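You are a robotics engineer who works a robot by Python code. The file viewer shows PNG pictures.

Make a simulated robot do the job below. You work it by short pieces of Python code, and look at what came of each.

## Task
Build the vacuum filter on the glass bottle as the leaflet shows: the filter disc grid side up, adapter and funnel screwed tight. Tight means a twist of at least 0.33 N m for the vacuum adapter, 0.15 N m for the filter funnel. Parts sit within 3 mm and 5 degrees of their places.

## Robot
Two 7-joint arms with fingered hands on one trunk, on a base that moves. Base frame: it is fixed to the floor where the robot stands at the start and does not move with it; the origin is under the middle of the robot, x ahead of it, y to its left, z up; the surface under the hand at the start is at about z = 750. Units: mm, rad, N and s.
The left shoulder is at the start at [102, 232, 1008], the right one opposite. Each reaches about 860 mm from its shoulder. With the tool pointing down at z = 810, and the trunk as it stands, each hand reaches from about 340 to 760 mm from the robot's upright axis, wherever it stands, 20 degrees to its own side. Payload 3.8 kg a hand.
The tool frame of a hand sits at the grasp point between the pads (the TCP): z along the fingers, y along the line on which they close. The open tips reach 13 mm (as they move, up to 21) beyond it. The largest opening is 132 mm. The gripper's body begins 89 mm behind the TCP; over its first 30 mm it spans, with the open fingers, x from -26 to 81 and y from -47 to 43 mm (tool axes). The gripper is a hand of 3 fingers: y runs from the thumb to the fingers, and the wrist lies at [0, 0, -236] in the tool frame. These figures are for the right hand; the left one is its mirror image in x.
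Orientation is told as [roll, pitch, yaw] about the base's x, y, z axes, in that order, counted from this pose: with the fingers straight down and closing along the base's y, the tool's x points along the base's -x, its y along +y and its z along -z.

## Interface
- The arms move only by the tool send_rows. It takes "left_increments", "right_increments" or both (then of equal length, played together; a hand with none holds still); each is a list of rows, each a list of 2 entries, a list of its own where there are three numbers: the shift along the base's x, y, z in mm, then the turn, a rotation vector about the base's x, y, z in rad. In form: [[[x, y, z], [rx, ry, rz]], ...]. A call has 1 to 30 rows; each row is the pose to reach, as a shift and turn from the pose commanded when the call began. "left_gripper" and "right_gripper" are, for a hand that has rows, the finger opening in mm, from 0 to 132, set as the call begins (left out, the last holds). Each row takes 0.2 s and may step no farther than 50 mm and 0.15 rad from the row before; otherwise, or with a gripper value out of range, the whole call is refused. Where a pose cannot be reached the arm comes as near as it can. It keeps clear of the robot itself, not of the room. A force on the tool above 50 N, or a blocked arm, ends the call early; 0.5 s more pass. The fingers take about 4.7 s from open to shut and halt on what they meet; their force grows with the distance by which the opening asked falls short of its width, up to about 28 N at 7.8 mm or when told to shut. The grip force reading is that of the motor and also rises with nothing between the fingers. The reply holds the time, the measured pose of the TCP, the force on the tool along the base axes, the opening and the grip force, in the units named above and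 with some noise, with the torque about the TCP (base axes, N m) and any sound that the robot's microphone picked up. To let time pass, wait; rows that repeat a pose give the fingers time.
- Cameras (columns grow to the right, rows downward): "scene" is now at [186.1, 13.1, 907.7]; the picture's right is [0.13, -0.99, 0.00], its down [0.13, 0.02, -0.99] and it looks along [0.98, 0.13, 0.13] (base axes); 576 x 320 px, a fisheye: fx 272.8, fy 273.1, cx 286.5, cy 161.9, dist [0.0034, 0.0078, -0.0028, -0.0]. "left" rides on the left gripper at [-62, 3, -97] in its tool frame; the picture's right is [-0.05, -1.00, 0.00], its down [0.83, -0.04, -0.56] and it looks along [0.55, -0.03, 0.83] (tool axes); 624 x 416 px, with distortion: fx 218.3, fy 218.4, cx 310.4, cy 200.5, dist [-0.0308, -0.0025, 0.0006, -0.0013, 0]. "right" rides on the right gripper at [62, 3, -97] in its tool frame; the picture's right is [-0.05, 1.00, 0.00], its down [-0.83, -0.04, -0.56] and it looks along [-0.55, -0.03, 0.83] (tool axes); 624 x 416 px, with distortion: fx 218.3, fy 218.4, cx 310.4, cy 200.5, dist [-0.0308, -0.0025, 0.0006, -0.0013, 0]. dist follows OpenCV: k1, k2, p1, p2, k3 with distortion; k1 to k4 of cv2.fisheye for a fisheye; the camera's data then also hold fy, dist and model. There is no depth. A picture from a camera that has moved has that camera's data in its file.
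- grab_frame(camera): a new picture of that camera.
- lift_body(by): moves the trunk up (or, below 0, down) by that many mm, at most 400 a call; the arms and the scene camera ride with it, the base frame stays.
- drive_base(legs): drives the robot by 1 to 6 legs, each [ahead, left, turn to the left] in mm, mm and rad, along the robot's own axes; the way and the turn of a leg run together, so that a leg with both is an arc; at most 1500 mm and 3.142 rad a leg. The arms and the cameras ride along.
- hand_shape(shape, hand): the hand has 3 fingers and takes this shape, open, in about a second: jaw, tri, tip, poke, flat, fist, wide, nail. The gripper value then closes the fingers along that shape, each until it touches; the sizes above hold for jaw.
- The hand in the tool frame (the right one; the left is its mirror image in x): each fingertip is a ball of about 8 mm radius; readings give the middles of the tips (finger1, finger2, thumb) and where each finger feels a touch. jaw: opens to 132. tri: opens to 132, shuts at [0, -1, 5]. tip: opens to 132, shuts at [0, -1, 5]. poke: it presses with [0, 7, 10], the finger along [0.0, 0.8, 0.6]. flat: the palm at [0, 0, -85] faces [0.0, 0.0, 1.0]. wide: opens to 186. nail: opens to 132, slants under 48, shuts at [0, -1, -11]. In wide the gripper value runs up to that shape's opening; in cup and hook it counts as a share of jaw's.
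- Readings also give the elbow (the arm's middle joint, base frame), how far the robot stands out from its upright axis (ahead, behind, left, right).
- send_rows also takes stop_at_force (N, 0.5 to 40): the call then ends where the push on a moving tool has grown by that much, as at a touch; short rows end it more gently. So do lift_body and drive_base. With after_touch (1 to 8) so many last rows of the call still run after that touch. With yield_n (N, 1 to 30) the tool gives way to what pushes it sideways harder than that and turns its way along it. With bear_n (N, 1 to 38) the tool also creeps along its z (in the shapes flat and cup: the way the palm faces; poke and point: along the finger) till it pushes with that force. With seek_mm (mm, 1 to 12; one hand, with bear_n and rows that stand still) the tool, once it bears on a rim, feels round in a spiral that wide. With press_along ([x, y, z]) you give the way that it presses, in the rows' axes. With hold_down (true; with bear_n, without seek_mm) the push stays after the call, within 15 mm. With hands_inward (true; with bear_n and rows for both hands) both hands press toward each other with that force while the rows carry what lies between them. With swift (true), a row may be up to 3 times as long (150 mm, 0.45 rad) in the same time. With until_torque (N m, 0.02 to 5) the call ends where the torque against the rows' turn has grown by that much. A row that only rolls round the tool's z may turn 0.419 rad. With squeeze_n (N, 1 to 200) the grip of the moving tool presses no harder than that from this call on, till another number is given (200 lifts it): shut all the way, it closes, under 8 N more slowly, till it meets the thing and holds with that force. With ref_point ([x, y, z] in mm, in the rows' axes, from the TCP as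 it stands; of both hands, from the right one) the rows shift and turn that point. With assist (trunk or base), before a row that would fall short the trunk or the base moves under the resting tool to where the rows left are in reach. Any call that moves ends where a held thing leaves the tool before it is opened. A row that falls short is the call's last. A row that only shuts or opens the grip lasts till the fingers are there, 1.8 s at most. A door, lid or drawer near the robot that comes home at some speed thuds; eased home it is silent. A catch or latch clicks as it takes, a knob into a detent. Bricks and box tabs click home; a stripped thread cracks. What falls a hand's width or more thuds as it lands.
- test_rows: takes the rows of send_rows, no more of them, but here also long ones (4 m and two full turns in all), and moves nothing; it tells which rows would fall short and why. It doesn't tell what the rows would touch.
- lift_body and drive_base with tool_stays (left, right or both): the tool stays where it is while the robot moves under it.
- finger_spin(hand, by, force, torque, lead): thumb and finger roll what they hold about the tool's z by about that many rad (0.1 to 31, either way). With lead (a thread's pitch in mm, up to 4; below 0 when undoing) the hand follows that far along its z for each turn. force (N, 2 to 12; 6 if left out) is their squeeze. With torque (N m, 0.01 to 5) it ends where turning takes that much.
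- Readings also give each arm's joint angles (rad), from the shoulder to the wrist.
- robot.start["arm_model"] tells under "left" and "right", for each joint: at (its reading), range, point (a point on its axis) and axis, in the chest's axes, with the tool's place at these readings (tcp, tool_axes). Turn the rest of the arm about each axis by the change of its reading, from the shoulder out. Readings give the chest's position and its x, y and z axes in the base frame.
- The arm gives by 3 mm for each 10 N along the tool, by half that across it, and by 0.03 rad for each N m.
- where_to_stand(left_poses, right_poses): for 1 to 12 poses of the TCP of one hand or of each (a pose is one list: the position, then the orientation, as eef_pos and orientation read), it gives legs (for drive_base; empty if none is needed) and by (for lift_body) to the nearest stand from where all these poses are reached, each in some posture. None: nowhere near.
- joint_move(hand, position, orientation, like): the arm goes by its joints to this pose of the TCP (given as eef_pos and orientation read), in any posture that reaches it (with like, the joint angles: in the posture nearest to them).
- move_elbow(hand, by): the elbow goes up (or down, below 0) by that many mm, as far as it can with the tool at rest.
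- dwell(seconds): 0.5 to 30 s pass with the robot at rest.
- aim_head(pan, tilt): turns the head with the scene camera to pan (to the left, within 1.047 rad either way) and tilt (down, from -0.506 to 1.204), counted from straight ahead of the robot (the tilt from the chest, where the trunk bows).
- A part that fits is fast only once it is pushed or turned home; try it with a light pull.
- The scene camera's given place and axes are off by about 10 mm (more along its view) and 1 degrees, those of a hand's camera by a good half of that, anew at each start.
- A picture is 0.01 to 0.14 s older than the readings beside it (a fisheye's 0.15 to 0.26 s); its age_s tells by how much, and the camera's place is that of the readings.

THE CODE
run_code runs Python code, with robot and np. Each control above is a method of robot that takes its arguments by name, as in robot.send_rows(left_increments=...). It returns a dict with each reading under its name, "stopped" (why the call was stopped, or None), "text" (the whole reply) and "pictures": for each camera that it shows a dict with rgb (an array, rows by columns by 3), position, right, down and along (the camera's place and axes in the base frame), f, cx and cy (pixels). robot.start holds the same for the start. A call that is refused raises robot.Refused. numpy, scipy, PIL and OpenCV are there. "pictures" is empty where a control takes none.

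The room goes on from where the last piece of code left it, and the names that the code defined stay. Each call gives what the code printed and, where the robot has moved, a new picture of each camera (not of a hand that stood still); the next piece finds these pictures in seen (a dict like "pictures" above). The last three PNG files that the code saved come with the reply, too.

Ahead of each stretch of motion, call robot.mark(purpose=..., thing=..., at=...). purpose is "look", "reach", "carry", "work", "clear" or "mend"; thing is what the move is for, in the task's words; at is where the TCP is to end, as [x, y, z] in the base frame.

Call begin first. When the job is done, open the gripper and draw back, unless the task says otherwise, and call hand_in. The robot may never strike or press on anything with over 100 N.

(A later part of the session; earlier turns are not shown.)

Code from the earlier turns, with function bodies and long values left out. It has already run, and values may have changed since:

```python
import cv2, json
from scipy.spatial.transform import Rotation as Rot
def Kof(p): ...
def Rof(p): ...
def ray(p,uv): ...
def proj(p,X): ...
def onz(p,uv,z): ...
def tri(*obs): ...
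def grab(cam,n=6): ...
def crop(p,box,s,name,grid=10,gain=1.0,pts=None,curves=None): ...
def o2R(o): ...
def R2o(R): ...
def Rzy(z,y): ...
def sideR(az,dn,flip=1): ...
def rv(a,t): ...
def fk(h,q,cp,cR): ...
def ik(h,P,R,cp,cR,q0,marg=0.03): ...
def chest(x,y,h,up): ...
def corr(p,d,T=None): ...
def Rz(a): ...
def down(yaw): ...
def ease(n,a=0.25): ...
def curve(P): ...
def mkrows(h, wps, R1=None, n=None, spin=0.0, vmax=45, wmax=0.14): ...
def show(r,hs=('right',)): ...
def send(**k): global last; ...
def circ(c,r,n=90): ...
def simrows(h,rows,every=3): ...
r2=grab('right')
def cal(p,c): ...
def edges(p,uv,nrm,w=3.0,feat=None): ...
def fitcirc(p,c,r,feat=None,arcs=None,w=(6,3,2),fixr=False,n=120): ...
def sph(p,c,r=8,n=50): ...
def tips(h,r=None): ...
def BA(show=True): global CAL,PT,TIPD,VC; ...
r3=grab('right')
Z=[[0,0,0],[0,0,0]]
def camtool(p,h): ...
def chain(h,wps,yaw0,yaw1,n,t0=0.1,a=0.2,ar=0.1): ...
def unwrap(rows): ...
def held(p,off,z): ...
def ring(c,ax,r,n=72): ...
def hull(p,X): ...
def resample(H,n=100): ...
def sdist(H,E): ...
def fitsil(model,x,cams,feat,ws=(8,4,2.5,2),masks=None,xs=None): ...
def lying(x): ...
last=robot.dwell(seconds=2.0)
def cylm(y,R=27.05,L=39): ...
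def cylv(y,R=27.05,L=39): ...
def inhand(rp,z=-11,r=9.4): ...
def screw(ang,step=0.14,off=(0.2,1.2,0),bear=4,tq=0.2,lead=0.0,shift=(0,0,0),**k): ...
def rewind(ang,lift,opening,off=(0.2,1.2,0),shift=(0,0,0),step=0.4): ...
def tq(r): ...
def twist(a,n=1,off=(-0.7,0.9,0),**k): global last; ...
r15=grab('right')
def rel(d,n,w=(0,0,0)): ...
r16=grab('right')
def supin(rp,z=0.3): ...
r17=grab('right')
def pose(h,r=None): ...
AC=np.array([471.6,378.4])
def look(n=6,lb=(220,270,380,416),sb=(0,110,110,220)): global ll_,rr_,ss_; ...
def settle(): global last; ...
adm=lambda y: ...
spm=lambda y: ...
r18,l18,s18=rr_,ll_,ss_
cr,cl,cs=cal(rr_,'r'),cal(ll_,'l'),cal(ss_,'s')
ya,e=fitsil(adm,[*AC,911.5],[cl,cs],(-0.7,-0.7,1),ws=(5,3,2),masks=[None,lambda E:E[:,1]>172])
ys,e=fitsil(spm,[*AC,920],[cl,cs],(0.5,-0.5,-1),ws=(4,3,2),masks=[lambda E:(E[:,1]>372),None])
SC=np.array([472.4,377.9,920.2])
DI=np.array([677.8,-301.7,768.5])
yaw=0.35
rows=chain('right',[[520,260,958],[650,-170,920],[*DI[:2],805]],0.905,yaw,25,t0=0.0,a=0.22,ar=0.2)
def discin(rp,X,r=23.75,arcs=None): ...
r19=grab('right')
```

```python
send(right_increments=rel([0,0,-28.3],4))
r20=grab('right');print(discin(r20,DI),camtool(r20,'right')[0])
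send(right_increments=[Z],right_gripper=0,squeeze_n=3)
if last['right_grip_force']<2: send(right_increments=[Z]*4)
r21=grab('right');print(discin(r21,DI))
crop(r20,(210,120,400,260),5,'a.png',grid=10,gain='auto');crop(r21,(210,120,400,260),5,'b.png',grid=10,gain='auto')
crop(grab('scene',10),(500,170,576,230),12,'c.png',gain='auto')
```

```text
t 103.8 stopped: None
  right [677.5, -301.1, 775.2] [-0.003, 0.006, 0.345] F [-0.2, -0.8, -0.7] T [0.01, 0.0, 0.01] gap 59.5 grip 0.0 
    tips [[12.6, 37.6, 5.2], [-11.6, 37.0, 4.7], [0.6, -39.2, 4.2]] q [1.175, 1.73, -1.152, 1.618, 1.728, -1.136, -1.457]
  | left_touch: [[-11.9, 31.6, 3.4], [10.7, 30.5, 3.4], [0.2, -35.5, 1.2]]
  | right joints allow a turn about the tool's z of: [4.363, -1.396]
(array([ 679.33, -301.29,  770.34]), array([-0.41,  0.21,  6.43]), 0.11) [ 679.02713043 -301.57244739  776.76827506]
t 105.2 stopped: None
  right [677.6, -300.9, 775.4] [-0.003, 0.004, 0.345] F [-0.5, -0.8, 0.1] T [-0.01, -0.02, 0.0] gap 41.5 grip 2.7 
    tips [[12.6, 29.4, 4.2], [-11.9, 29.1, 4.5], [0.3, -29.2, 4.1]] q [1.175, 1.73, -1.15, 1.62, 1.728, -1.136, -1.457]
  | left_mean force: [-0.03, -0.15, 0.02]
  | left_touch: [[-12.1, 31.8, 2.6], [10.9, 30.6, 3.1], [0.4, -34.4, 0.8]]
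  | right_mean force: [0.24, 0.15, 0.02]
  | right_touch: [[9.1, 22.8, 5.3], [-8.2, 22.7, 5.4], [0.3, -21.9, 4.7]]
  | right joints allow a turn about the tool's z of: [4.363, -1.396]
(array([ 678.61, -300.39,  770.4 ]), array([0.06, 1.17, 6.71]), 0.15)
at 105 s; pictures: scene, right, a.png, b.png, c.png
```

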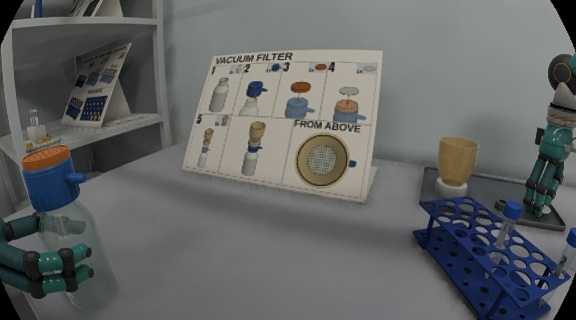

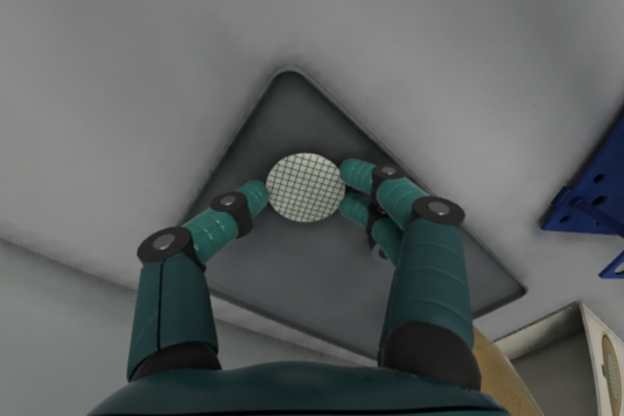

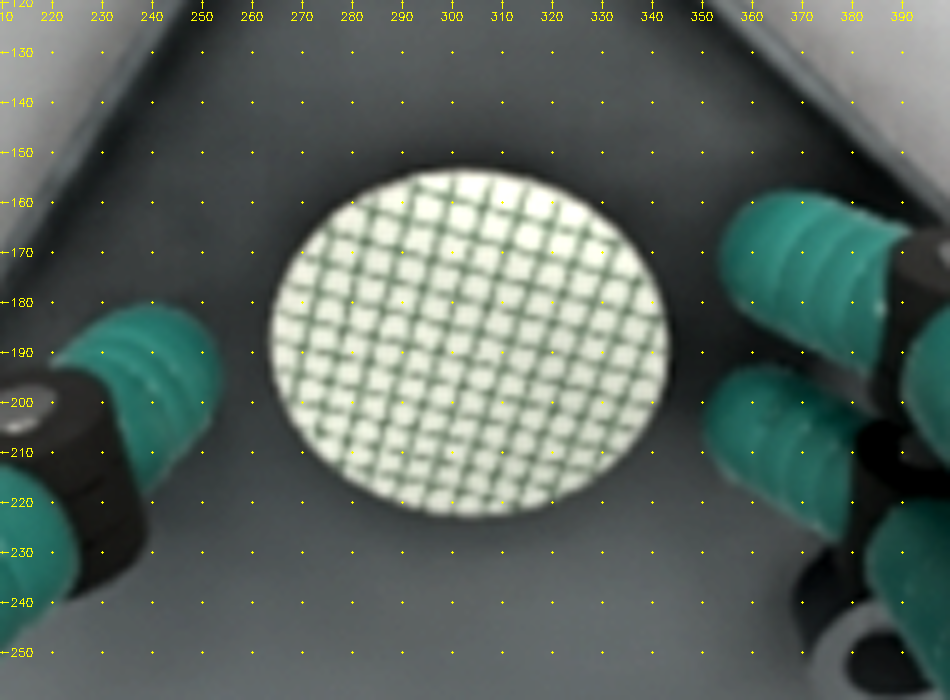

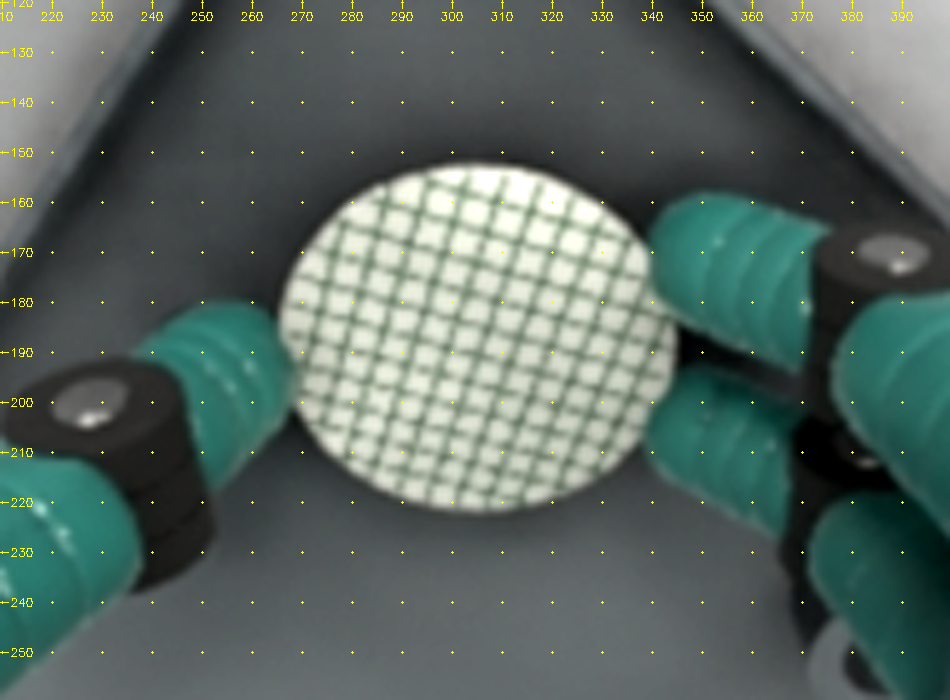

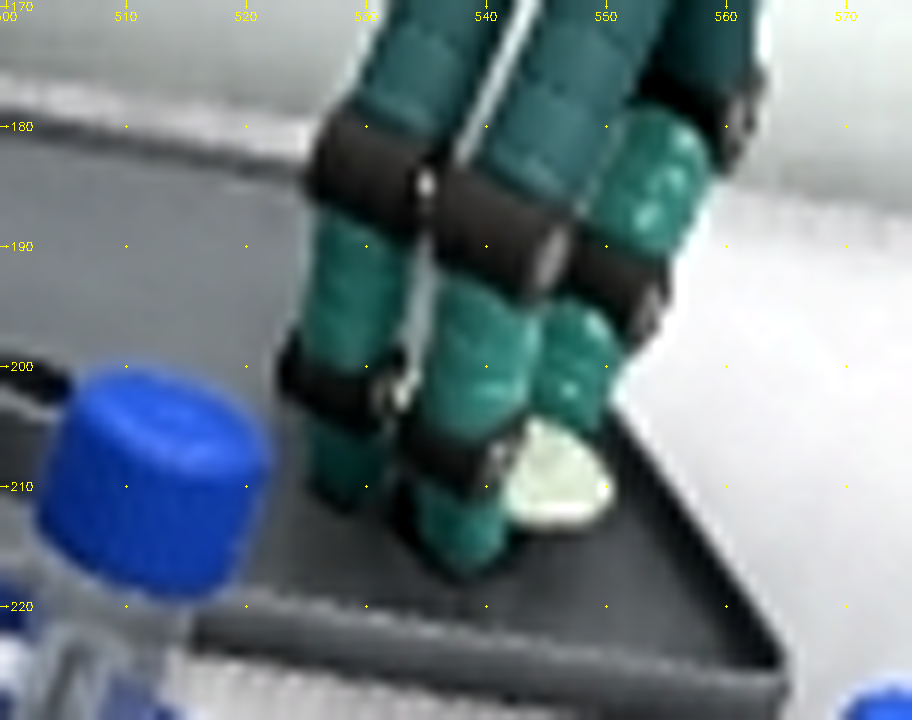

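```python
offD=np.array([0.3,1.2,0]);yaw=0.9;T=np.r_[SC[:2],941]-down(yaw)@offD
robot.mark(purpose="carry",thing="filter disc",at=[*T[:2],931])
send(right_increments=rel([0,0,14],3))
rp=grab('right',3);a,b=camtool(rp,'right');h=discin(rp,a+b@[0,1,6.5]);print(h)
if np.linalg.norm(h[1]-[0.06,1.17,6.71])<1.0:
    send(right_increments=chain('right',[[675,-290,860],[640,-120,930],[520,270,955],T],0.345,yaw,27,t0=0.1,a=0.25,ar=0.25))
    settle();look()
    a,b=camtool(rr_,'right');print(discin(rr_,a+b@[0,1,6.5]))
```

```text
t 106.2 stopped: None
  right [678.7, -300.9, 789.3] [-0.003, 0.004, 0.345] F [0.5, -0.8, 0.1] T [-0.01, -0.02, 0.02] gap 41.4 grip 3.2 
    tips [[12.6, 29.4, 4.2], [-11.9, 29.1, 4.5], [0.3, -29.2, 4.1]] q [1.187, 1.751, -1.134, 1.63, 1.74, -1.164, -1.457]
  | left_touch: [[-12.0, 32.1, 3.7], [11.1, 31.1, 3.5], [-0.3, -34.1, 0.8]]
  | right_touch: [[9.2, 23.0, 4.6], [-8.3, 23.0, 4.3], [0.7, -21.1, 5.2]]
  | right joints allow a turn about the tool's z of: [4.363, -1.396]
(array([ 678.91, -300.03,  782.2 ]), array([-0.33,  1.08,  7.79]), 0.14)
at 106 s; pictures: scene, right
```

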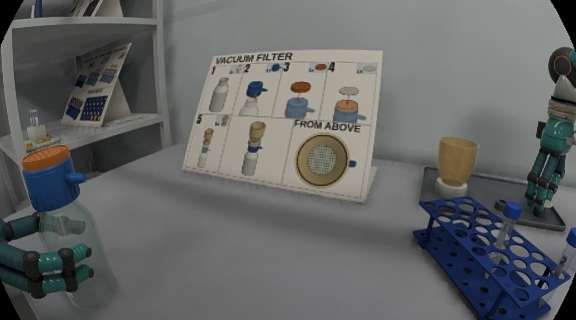

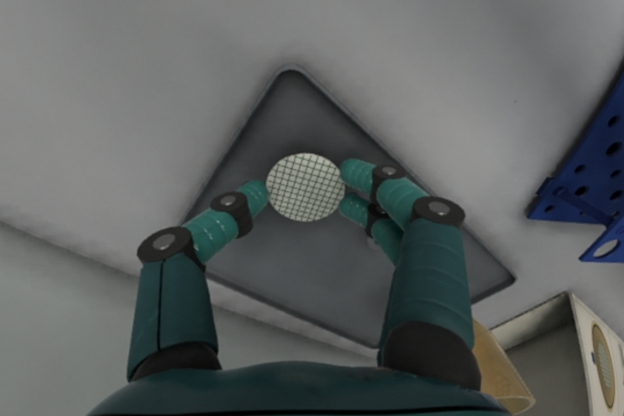

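```python
def reg(p,q,box=(282,165,330,210)):
    x0,y0,x1,y1=box;g=lambda z:cv2.cvtColor(z['rgb'],cv2.COLOR_RGB2GRAY).astype(np.float32)
    hp=lambda z:z/cv2.GaussianBlur(z,(0,0),2.5)
    W=np.array([[1,0,x0],[0,1,y0]],np.float32)
    cc,W=cv2.findTransformECC(hp(g(p))[y0:y1,x0:x1],hp(g(q)),W,cv2.MOTION_AFFINE,(3,100,1e-6),None,1)
    c=np.array([(x1-x0)/2,(y1-y0)/2]);return round(cc,3),(W[:,:2]@c+W[:,2]-c-[x0,y0]).round(2),W[:,:2].round(4).ravel()
r22=grab('right');print(reg(r21,r22))
```

```text
(0.971, array([-0.05, -0.15]), array([0.9985, 0.0027, 0.0021, 0.987 ], dtype=float32))
at 106 s; pictures: none, as the robot has not moved
```

```python
send(right_increments=chain('right',[[675,-290,860],[640,-120,930],[520,270,955],T],0.345,yaw,27,t0=0.1,a=0.25,ar=0.25))
settle();look()
print(reg(r22,rr_));a,b=camtool(rr_,'right');print(discin(rr_,a+b@[0,1,6.5]))
```

```text
max step 36.7 0.029
t 111.8 stopped: None
  right [472.1, 378.0, 941.1] [-0.005, -0.001, 0.898] F [-0.7, 0.2, 0.5] T [-0.02, 0.0, -0.03] gap 41.0 grip 3.2 
    tips [[12.6, 29.4, 4.2], [-11.9, 29.1, 4.5], [0.3, -29.2, 4.1]] q [2.131, 0.138, -1.164, 1.211, 1.593, -1.709, -0.677]
  | left_touch: [[-11.1, 33.5, 3.2], [11.1, 30.3, 3.0], [0.0, -34.2, 1.2]]
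  | right_touch: [[9.2, 23.1, 5.4], [-8.6, 23.0, 4.8], [1.3, -22.3, 5.1]]
  | right joints allow a turn about the tool's z of: [3.665, -2.269]
112.3 [472.6, 377.6, 941.3] [-0.005, -0.004, 0.899] [0.04, -0.25, -0.16]
camtool [472.5 375.8 942.6] [-0.005 -0.003  0.899]
(0.997, array([-0.05,  0.02]), array([ 1.    , -0.0001,  0.0005,  0.998 ], dtype=float32))
(array([473.67, 378.1 , 928.5 ]), array([-2.54,  0.59, 14.12]), 0.79)
at 112 s; pictures: scene, right, a.png, b.png, c.png
```

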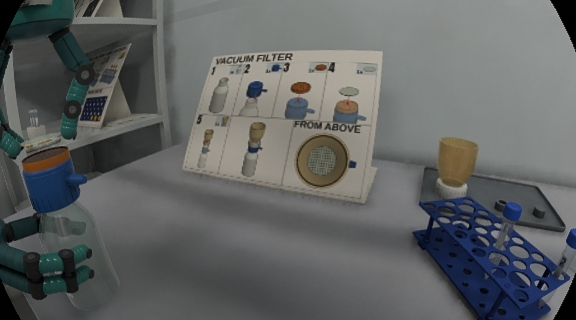

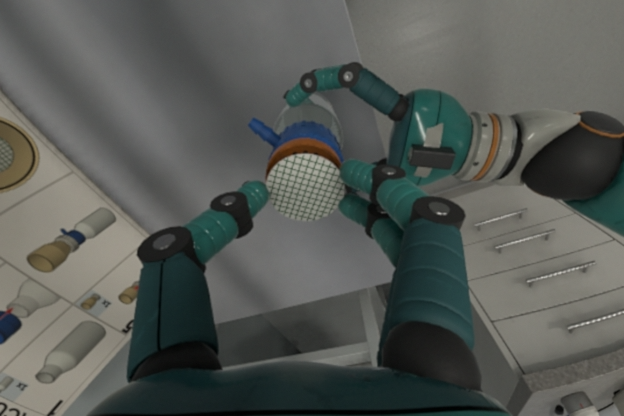

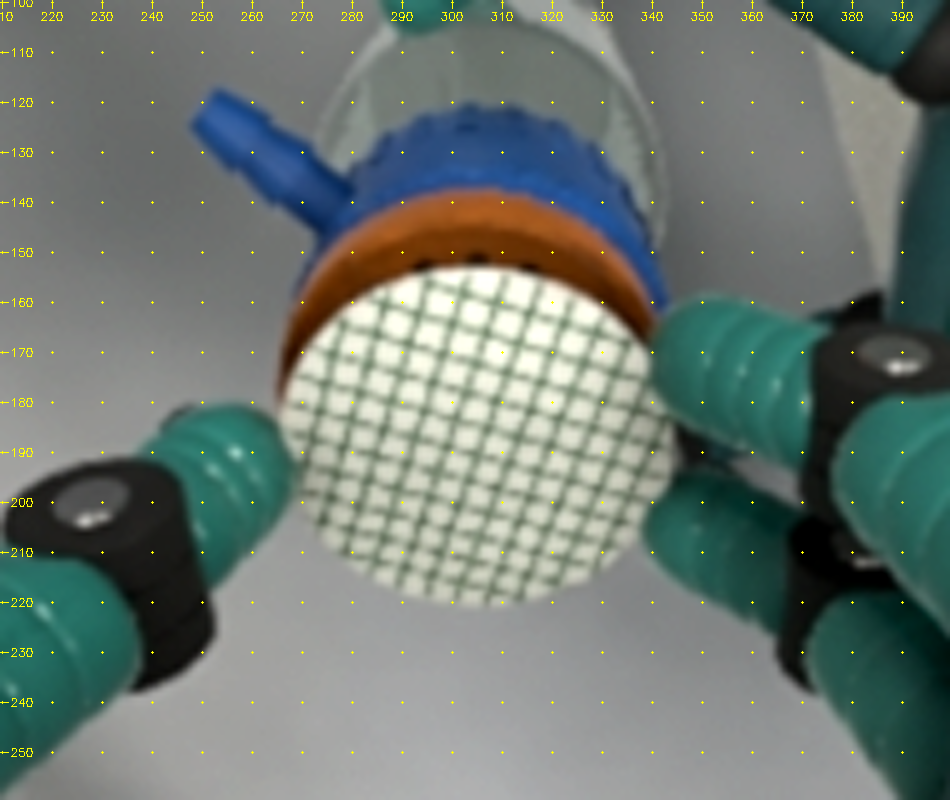

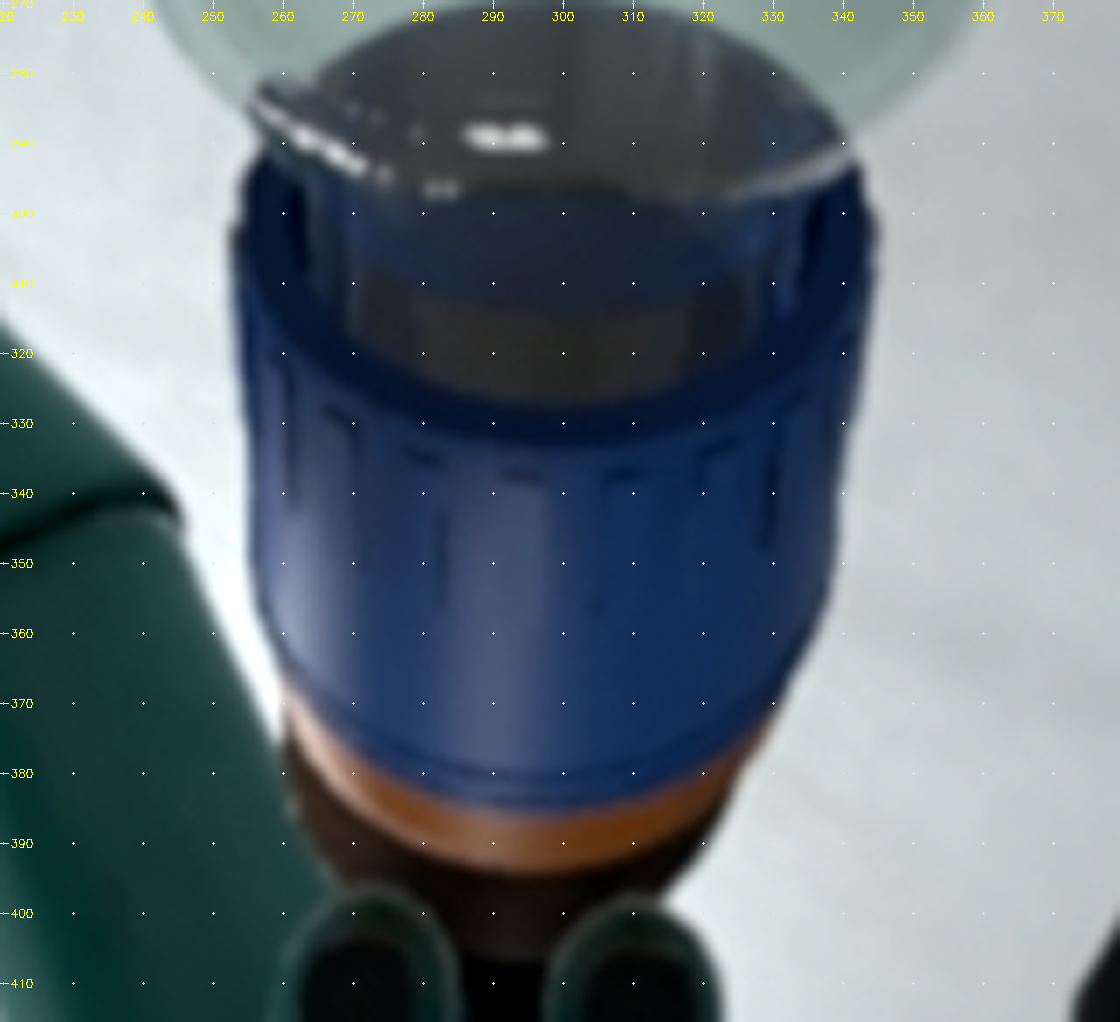

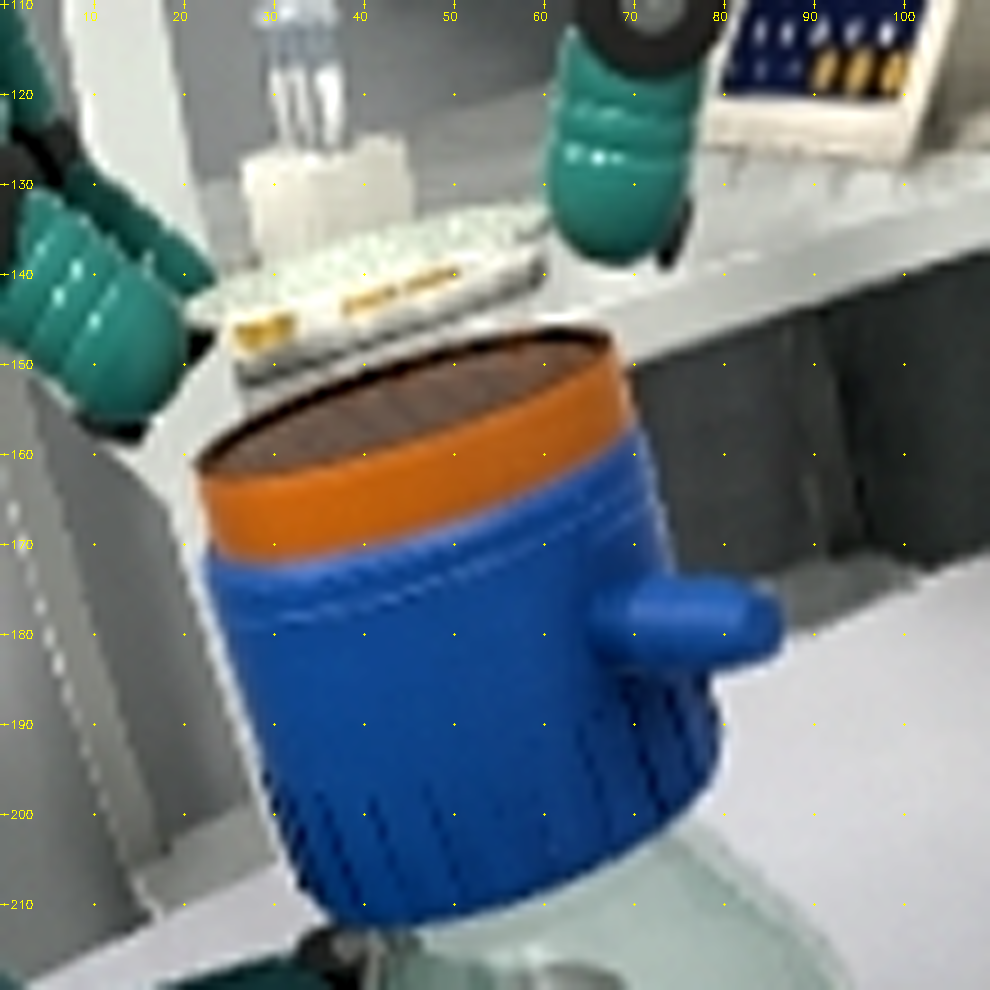

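```python
def supnear(rp,zt):
    c=cal(rp,'r');a,b=camtool(rp,'right');z=a[2]-zt
    v0=proj(c,[a[0],a[1],z])[1]
    y,e=fitsil(lambda y:spm(np.r_[y,z]),a[:2],[c],(1,0,-1),ws=(6,3,2),masks=[lambda E:E[:,1]<v0-16]);return (b.T@(np.r_[y,z]-a)).round(2),round(e,2)
a,b=camtool(r18,'right');f=fitcirc(cal(r18,'r'),[473,378,a[2]-31.75],26.3,(1,0,-1),arcs=[(-35,140)]);print('r18 full',b.T@(f[0]-a),'near',supnear(r18,31.75))
print('now',supnear(rr_,21.9))
cl=cal(ll_,'l');cs=cal(ss_,'s');ur=np.array([0.644,0.765])
def leftfit(cl,zd):
    fs=fitcirc(cl,[472.4,377.9,920.3],26.2,(1,0,-0.3),arcs=[(90,190)],fixr=True,w=(3,2))
    fd=fitcirc(cl,[471,377,zd],23.5,None,arcs=[(58,92),(195,235),(130,150)],fixr=True,w=(3,2))
    print(fs,fd,'lateral disc-support',(fd[0]-fs[0])[:2]@ur);return fs,fd
fs,fd=leftfit(cl,936)
crop(ll_,(240,340,350,416),9,'b.png',gain='auto',curves=[proj(cl,circ(f[0],f[1],60)) for f in(fs,fd)])
ys,e=fitsil(spm,[*AC,920],[cl,cs],(0.5,-0.5,-1),ws=(4,3,2),masks=[lambda E:(E[:,1]>500),None]) if False else (None,None)
```

```text
r18 full [-0.82061455  1.45082277 31.75747278] near (array([-1.05,  1.5 , 31.76]), np.float64(0.12))
now (array([-1.29,  0.53, 21.9 ]), np.float64(0.15))
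(array([471.7959921 , 377.97270992, 920.3       ]), 26.2, 0.050540668543380574) (array([470.43018317, 376.81845281, 936.        ]), 23.5, 0.34676466448899723) lateral disc-support -1.7625876294927831
at 112 s; pictures: b.png
```

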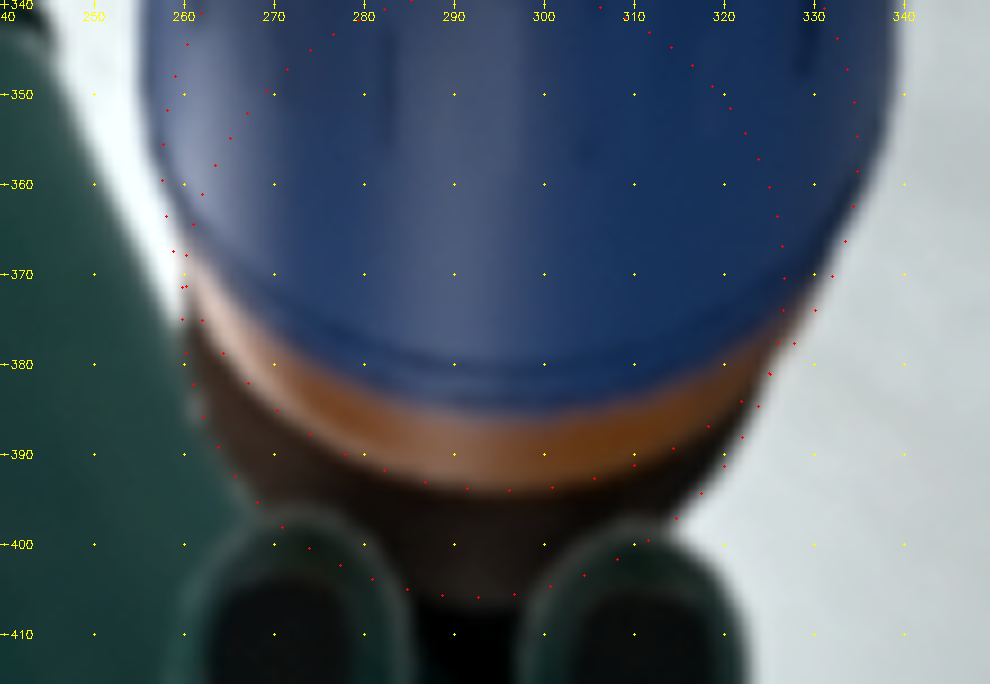

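```python
a,b=camtool(rr_,'right');d=down(0.9)@np.array([-1.5,-0.65,0])+[0,0,-8.5]
send(right_increments=rel(d,3)+[[d.tolist(),[0,0,0]]],stop_at_force=2.5)
look();a,b=camtool(rr_,'right');print(reg(r22,rr_));print('support in tool',supnear(rr_,13.4))
cl=cal(ll_,'l');fs,fd=leftfit(cl,927.5)
crop(ll_,(240,340,350,416),9,'b.png',gain='auto',curves=[proj(cl,circ(f[0],f[1],60)) for f in(fs,fd)])
```

```text
t 113.3 stopped: None
  right [473.0, 379.0, 932.7] [-0.005, -0.004, 0.899] F [-0.7, -0.2, 1.3] T [-0.02, 0.01, -0.04] gap 41.0 grip 3.0 
    tips [[12.6, 29.4, 4.2], [-11.9, 29.1, 4.5], [0.3, -29.2, 4.1]] q [2.114, 0.136, -1.173, 1.213, 1.58, -1.695, -0.679]
  | left_touch: [[-12.5, 32.8, 3.8], [11.5, 31.3, 3.5], [0.0, -34.8, 1.0]]
  | right_touch: [[9.4, 24.0, 6.0], [-8.7, 23.8, 7.8], [0.7, -22.5, 6.7]]
  | right joints allow a turn about the tool's z of: [3.665, -2.269]
camtool [474.  378.1 932.9] [-0.005 -0.004  0.9  ]
(0.996, array([0.07, 0.05]), array([ 1.0001, -0.0008,  0.0001,  0.9979], dtype=float32))
support in tool (array([ 0.1 ,  0.87, 13.4 ]), np.float64(0.15))
(array([471.38558944, 376.89602727, 920.3       ]), 26.2, 0.2986871150642972) (array([470.16473866, 377.59533592, 927.5       ]), 23.5, 0.6743195624610225) lateral disc-support -0.25125678106817906
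at 113 s; pictures: scene, right, a.png, c.png, b.png
```

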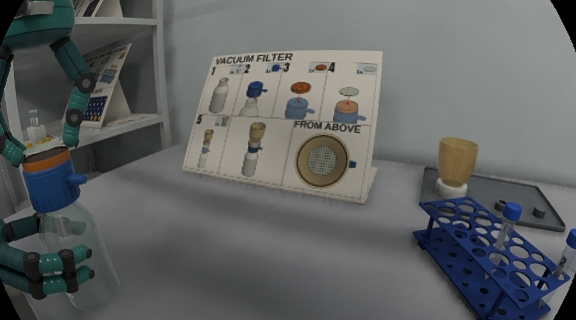

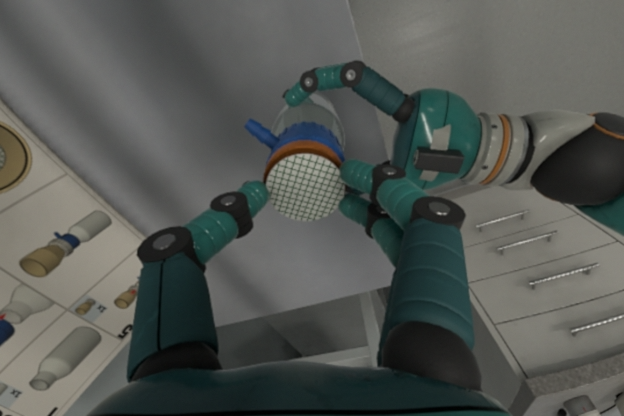

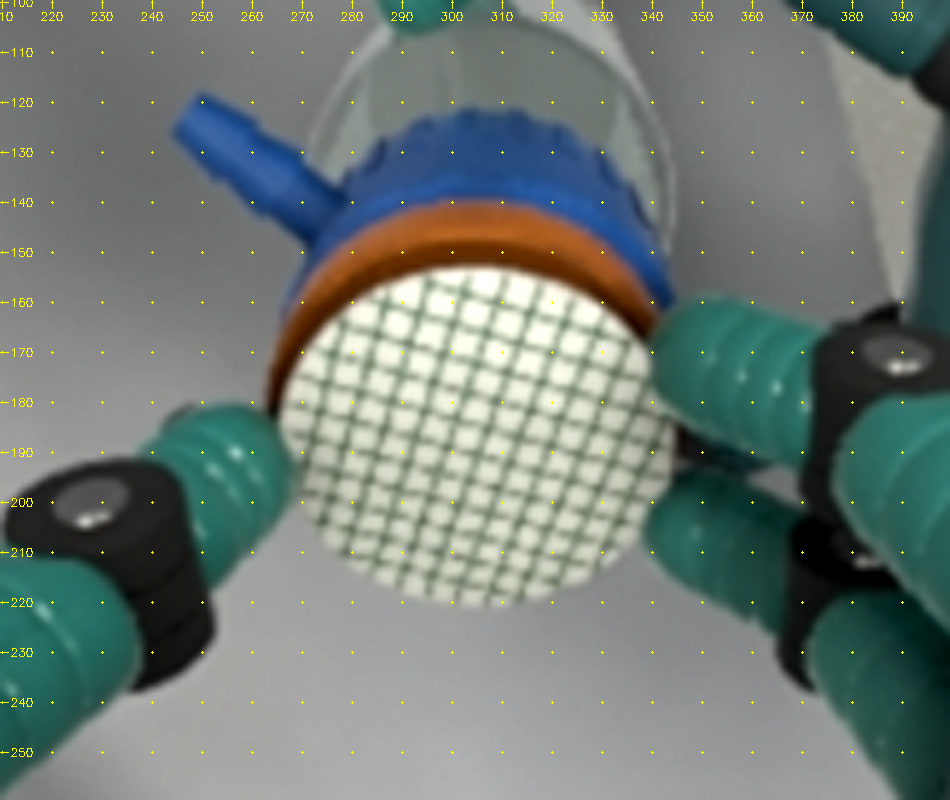

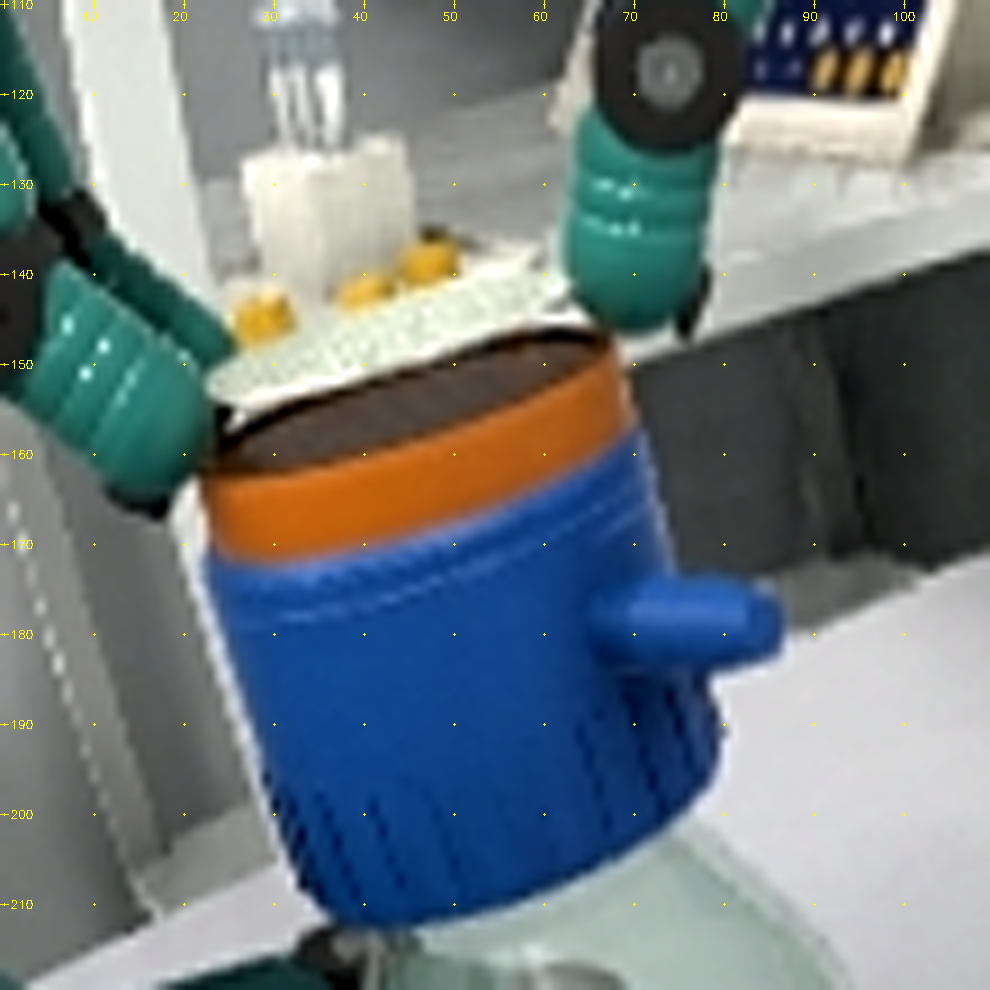

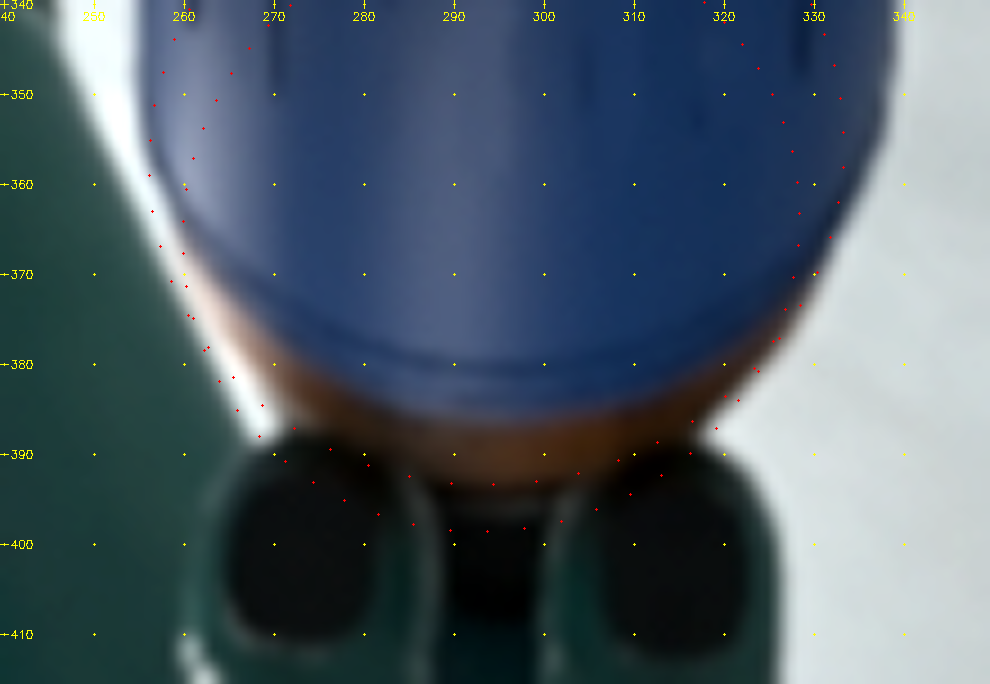

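```python
robot.mark(purpose="clear",thing="filter disc",at=[473,379,933])
send(right_increments=[Z],right_gripper=58)
look();r23=rr_
```

```text
t 114.5 stopped: None
  right [473.2, 378.7, 932.3] [-0.005, -0.002, 0.899] F [-0.2, 0.4, 0.2] T [-0.02, 0.0, 0.01] gap 56.7 grip 0.0 
    tips [[11.6, 35.7, 5.2], [-11.8, 37.0, 5.4], [-0.8, -37.9, 4.6]] q [2.114, 0.138, -1.175, 1.213, 1.58, -1.695, -0.679]
  | left_mean force: [0.49, 0.37, 0.16]
  | left_touch: [[-12.7, 32.6, 4.0], [10.4, 31.2, 3.2], [0.3, -35.4, 0.8]]
  | right_mean force: [-0.08, -0.07, 0.64]
  | right joints allow a turn about the tool's z of: [3.665, -2.269]
camtool [474.2 377.8 932.5] [-0.005 -0.003  0.9  ]
at 115 s; pictures: scene, right, a.png, b.png, c.png
```

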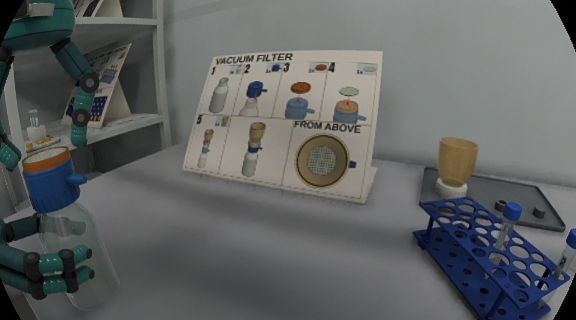

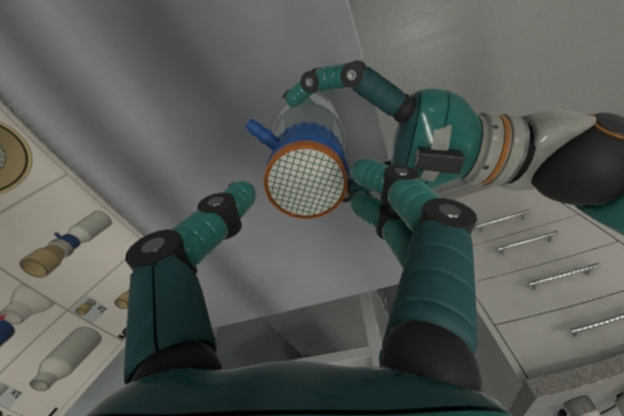

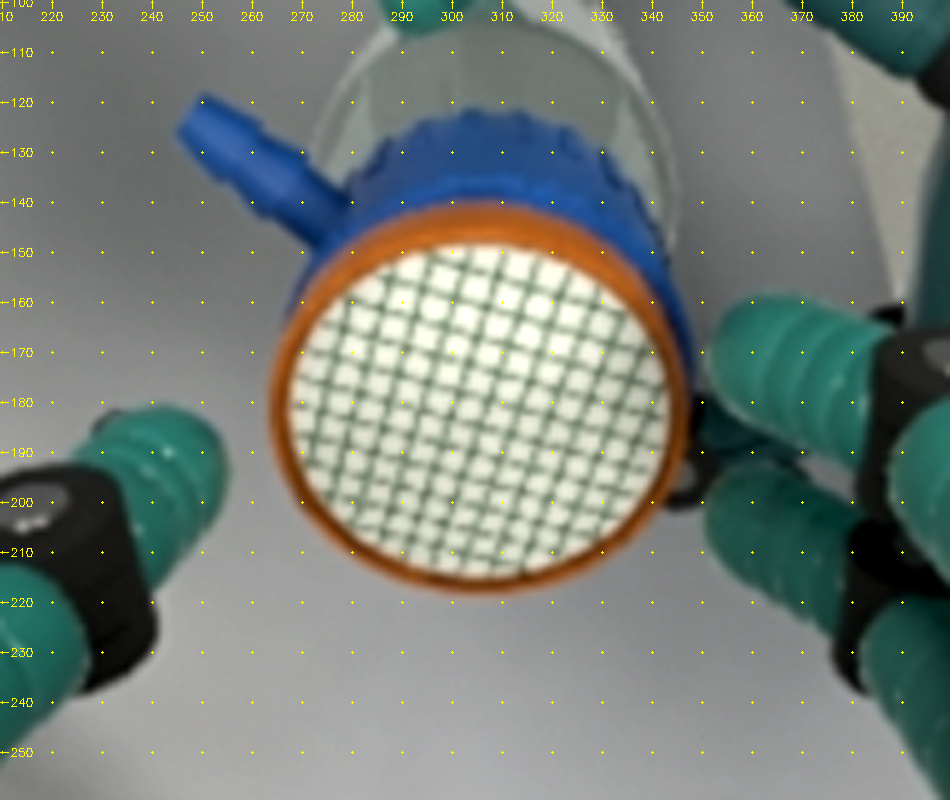

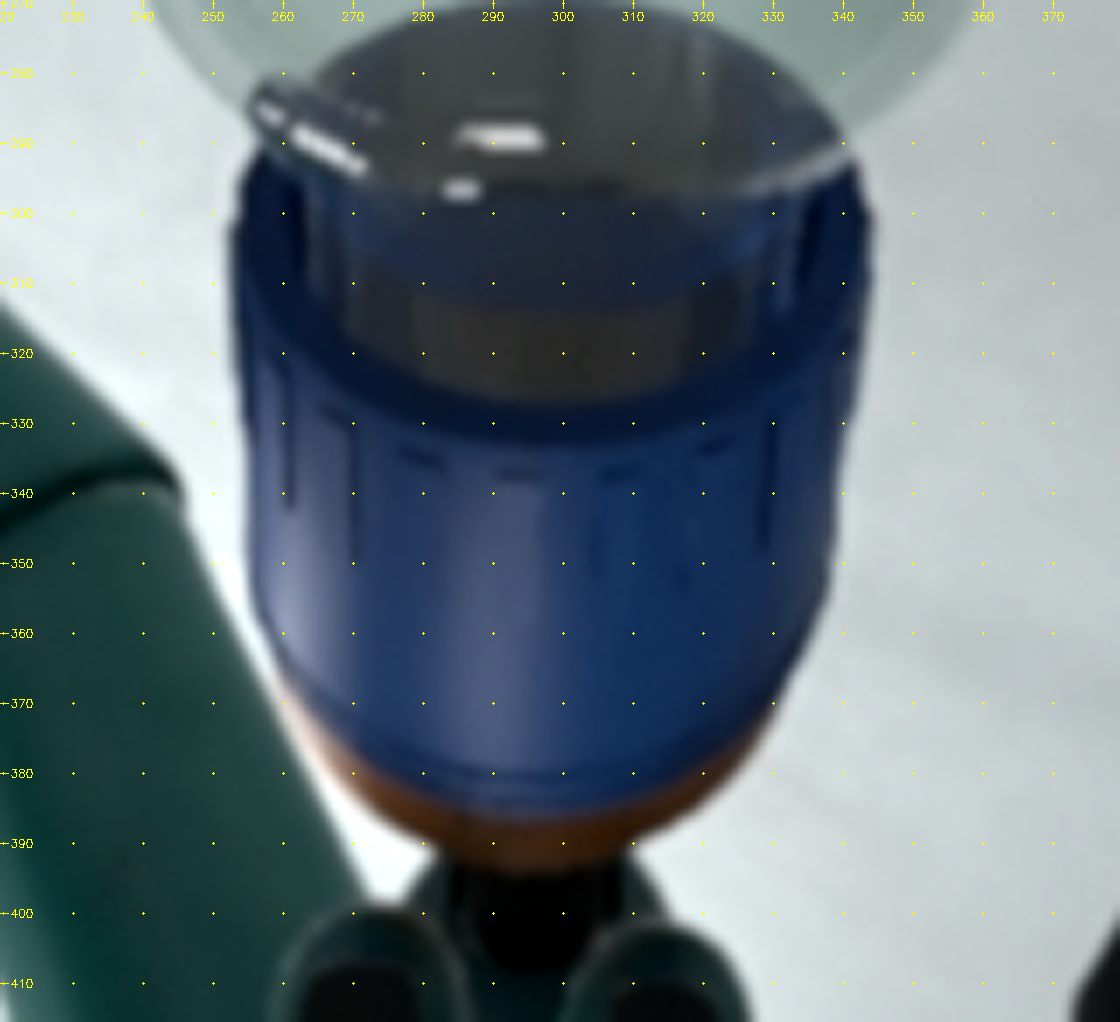

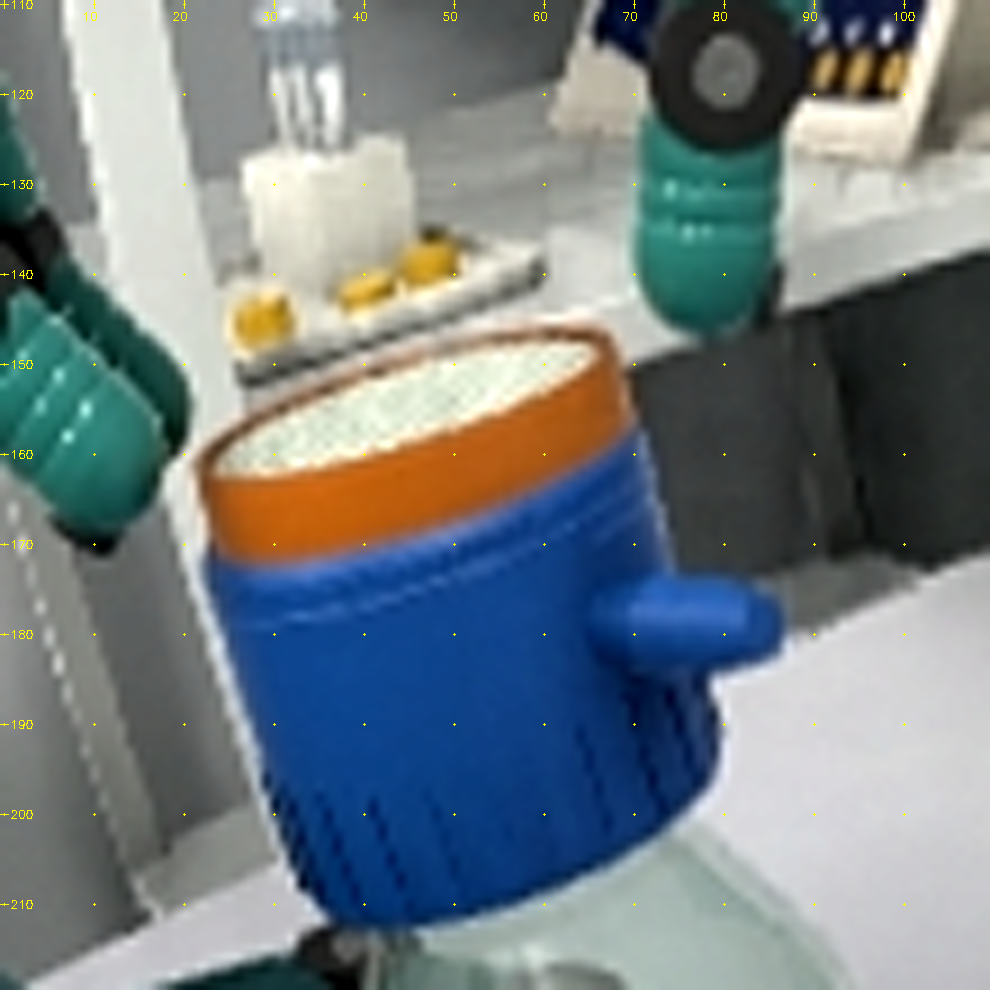

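```python
cs=cal(ss_,'s');FU=np.array([778.3,-139.5])
prof=[(856.3,40),(815,39),(776,24),(775,31.5),(752.5,31.5)]
crop(ss_,(425,125,495,205),10,'a.png',gain='auto',curves=[proj(cs,circ([*FU,z],r,40)) for z,r in prof])
crop(r15,(235,215,375,380),6,'b.png',gain='auto',curves=[proj(cal(r15,'r'),circ([*FU+[2,0],z],r,60)) for z,r in prof])
yaw=1.9
rows=unwrap(chain('right',[[474,376,960],[540,240,975],[745,-85,945],[*FU,890]],0.9,yaw,24,t0=0.1,a=0.22,ar=0.2))
p0,Ra=pose('right')
ab=lambda P,y:[(np.array(P)-p0).tolist(),Rot.from_matrix(down(y)@Ra.T).as_rotvec().tolist()]
ex=unwrap(rows[2::3]+[ab([*FU,846],1.9),ab([*FU,960],1.9),ab([650,60,1010],2.3),ab([520,270,1035],2.8),ab([*AC,1026],3.0)]+[ab([*AC,1000],y) for y in np.linspace(3,-2.6,8)])
print(robot.test_rows(right_increments=ex)['text']);simrows('right',ex,2)
```

```text
max step 33.1 0.054
every row is in reach
right fingertips at the last pose, as now bent (base frame): [[501.0, 354.0, 995.0], [480.0, 340.0, 995.0], [452.0, 411.0, 996.0]]
0 [477. 368. 965.] [ 2.15  0.18 -1.14  1.23  1.62 -1.74 -0.69] 0.0 elbow [ 512.   76. 1149.] wrist [ 476.  368. 1201.]
2 [563. 200. 975.] [ 1.97  0.69 -1.05  1.7   1.67 -1.81 -1.03] 0.0 elbow [ 575.  -89. 1137.] wrist [ 562.  200. 1211.]
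4 [669.  32. 964.] [ 1.79  1.12 -0.98  1.71  1.66 -1.81 -1.81] 0.0 elbow [ 555. -235. 1128.] wrist [ 668.   33. 1201.]
6 [ 765. -118.  918.] [ 1.63  1.3  -0.99  1.39  1.59 -1.7  -2.66] 0.0 elbow [ 526. -294. 1117.] wrist [ 765. -118. 1155.]
8 [ 778. -140.  846.] [ 1.52  1.28 -1.03  1.32  1.54 -1.55 -2.82] 0.0 elbow [ 524. -297. 1089.] wrist [ 778. -139. 1082.]
10 [ 650.   60. 1010.] [ 1.9   1.07 -0.97  1.69  1.73 -1.88 -2.51] 0.0 elbow [ 561. -209. 1151.] wrist [ 650.   60. 1246.]
12 [ 472.  378. 1026.] [ 2.28  0.14 -1.08  1.09  1.68 -1.82 -2.83] 0.0 elbow [ 492.   90. 1186.] wrist [ 472.  378. 1262.]
14 [ 472.  378. 1000.] [ 2.24  0.15 -1.12  1.14  1.68 -1.77 -2.01] 0.0 elbow [ 498.   87. 1174.] wrist [ 472.  378. 1236.]
16 [ 472.  378. 1000.] [ 2.28  0.16 -1.18  1.14  1.74 -1.73 -0.42] 0.0 elbow [ 497.   85. 1185.] wrist [ 472.  378. 1236.]
18 [ 472.  378. 1000.] [ 2.33  0.18 -1.27  1.14  1.83 -1.67  1.17] 0.0 elbow [ 494.   82. 1200.] wrist [ 472.  378. 1236.]
20 [ 472.  378. 1000.] [ 2.41  0.2  -1.41  1.14  1.97 -1.57  2.74] 0.0 elbow [ 486.   80. 1224.] wrist [ 472.  378. 1236.]
at 115 s; pictures: scene, a.png, b.png
```

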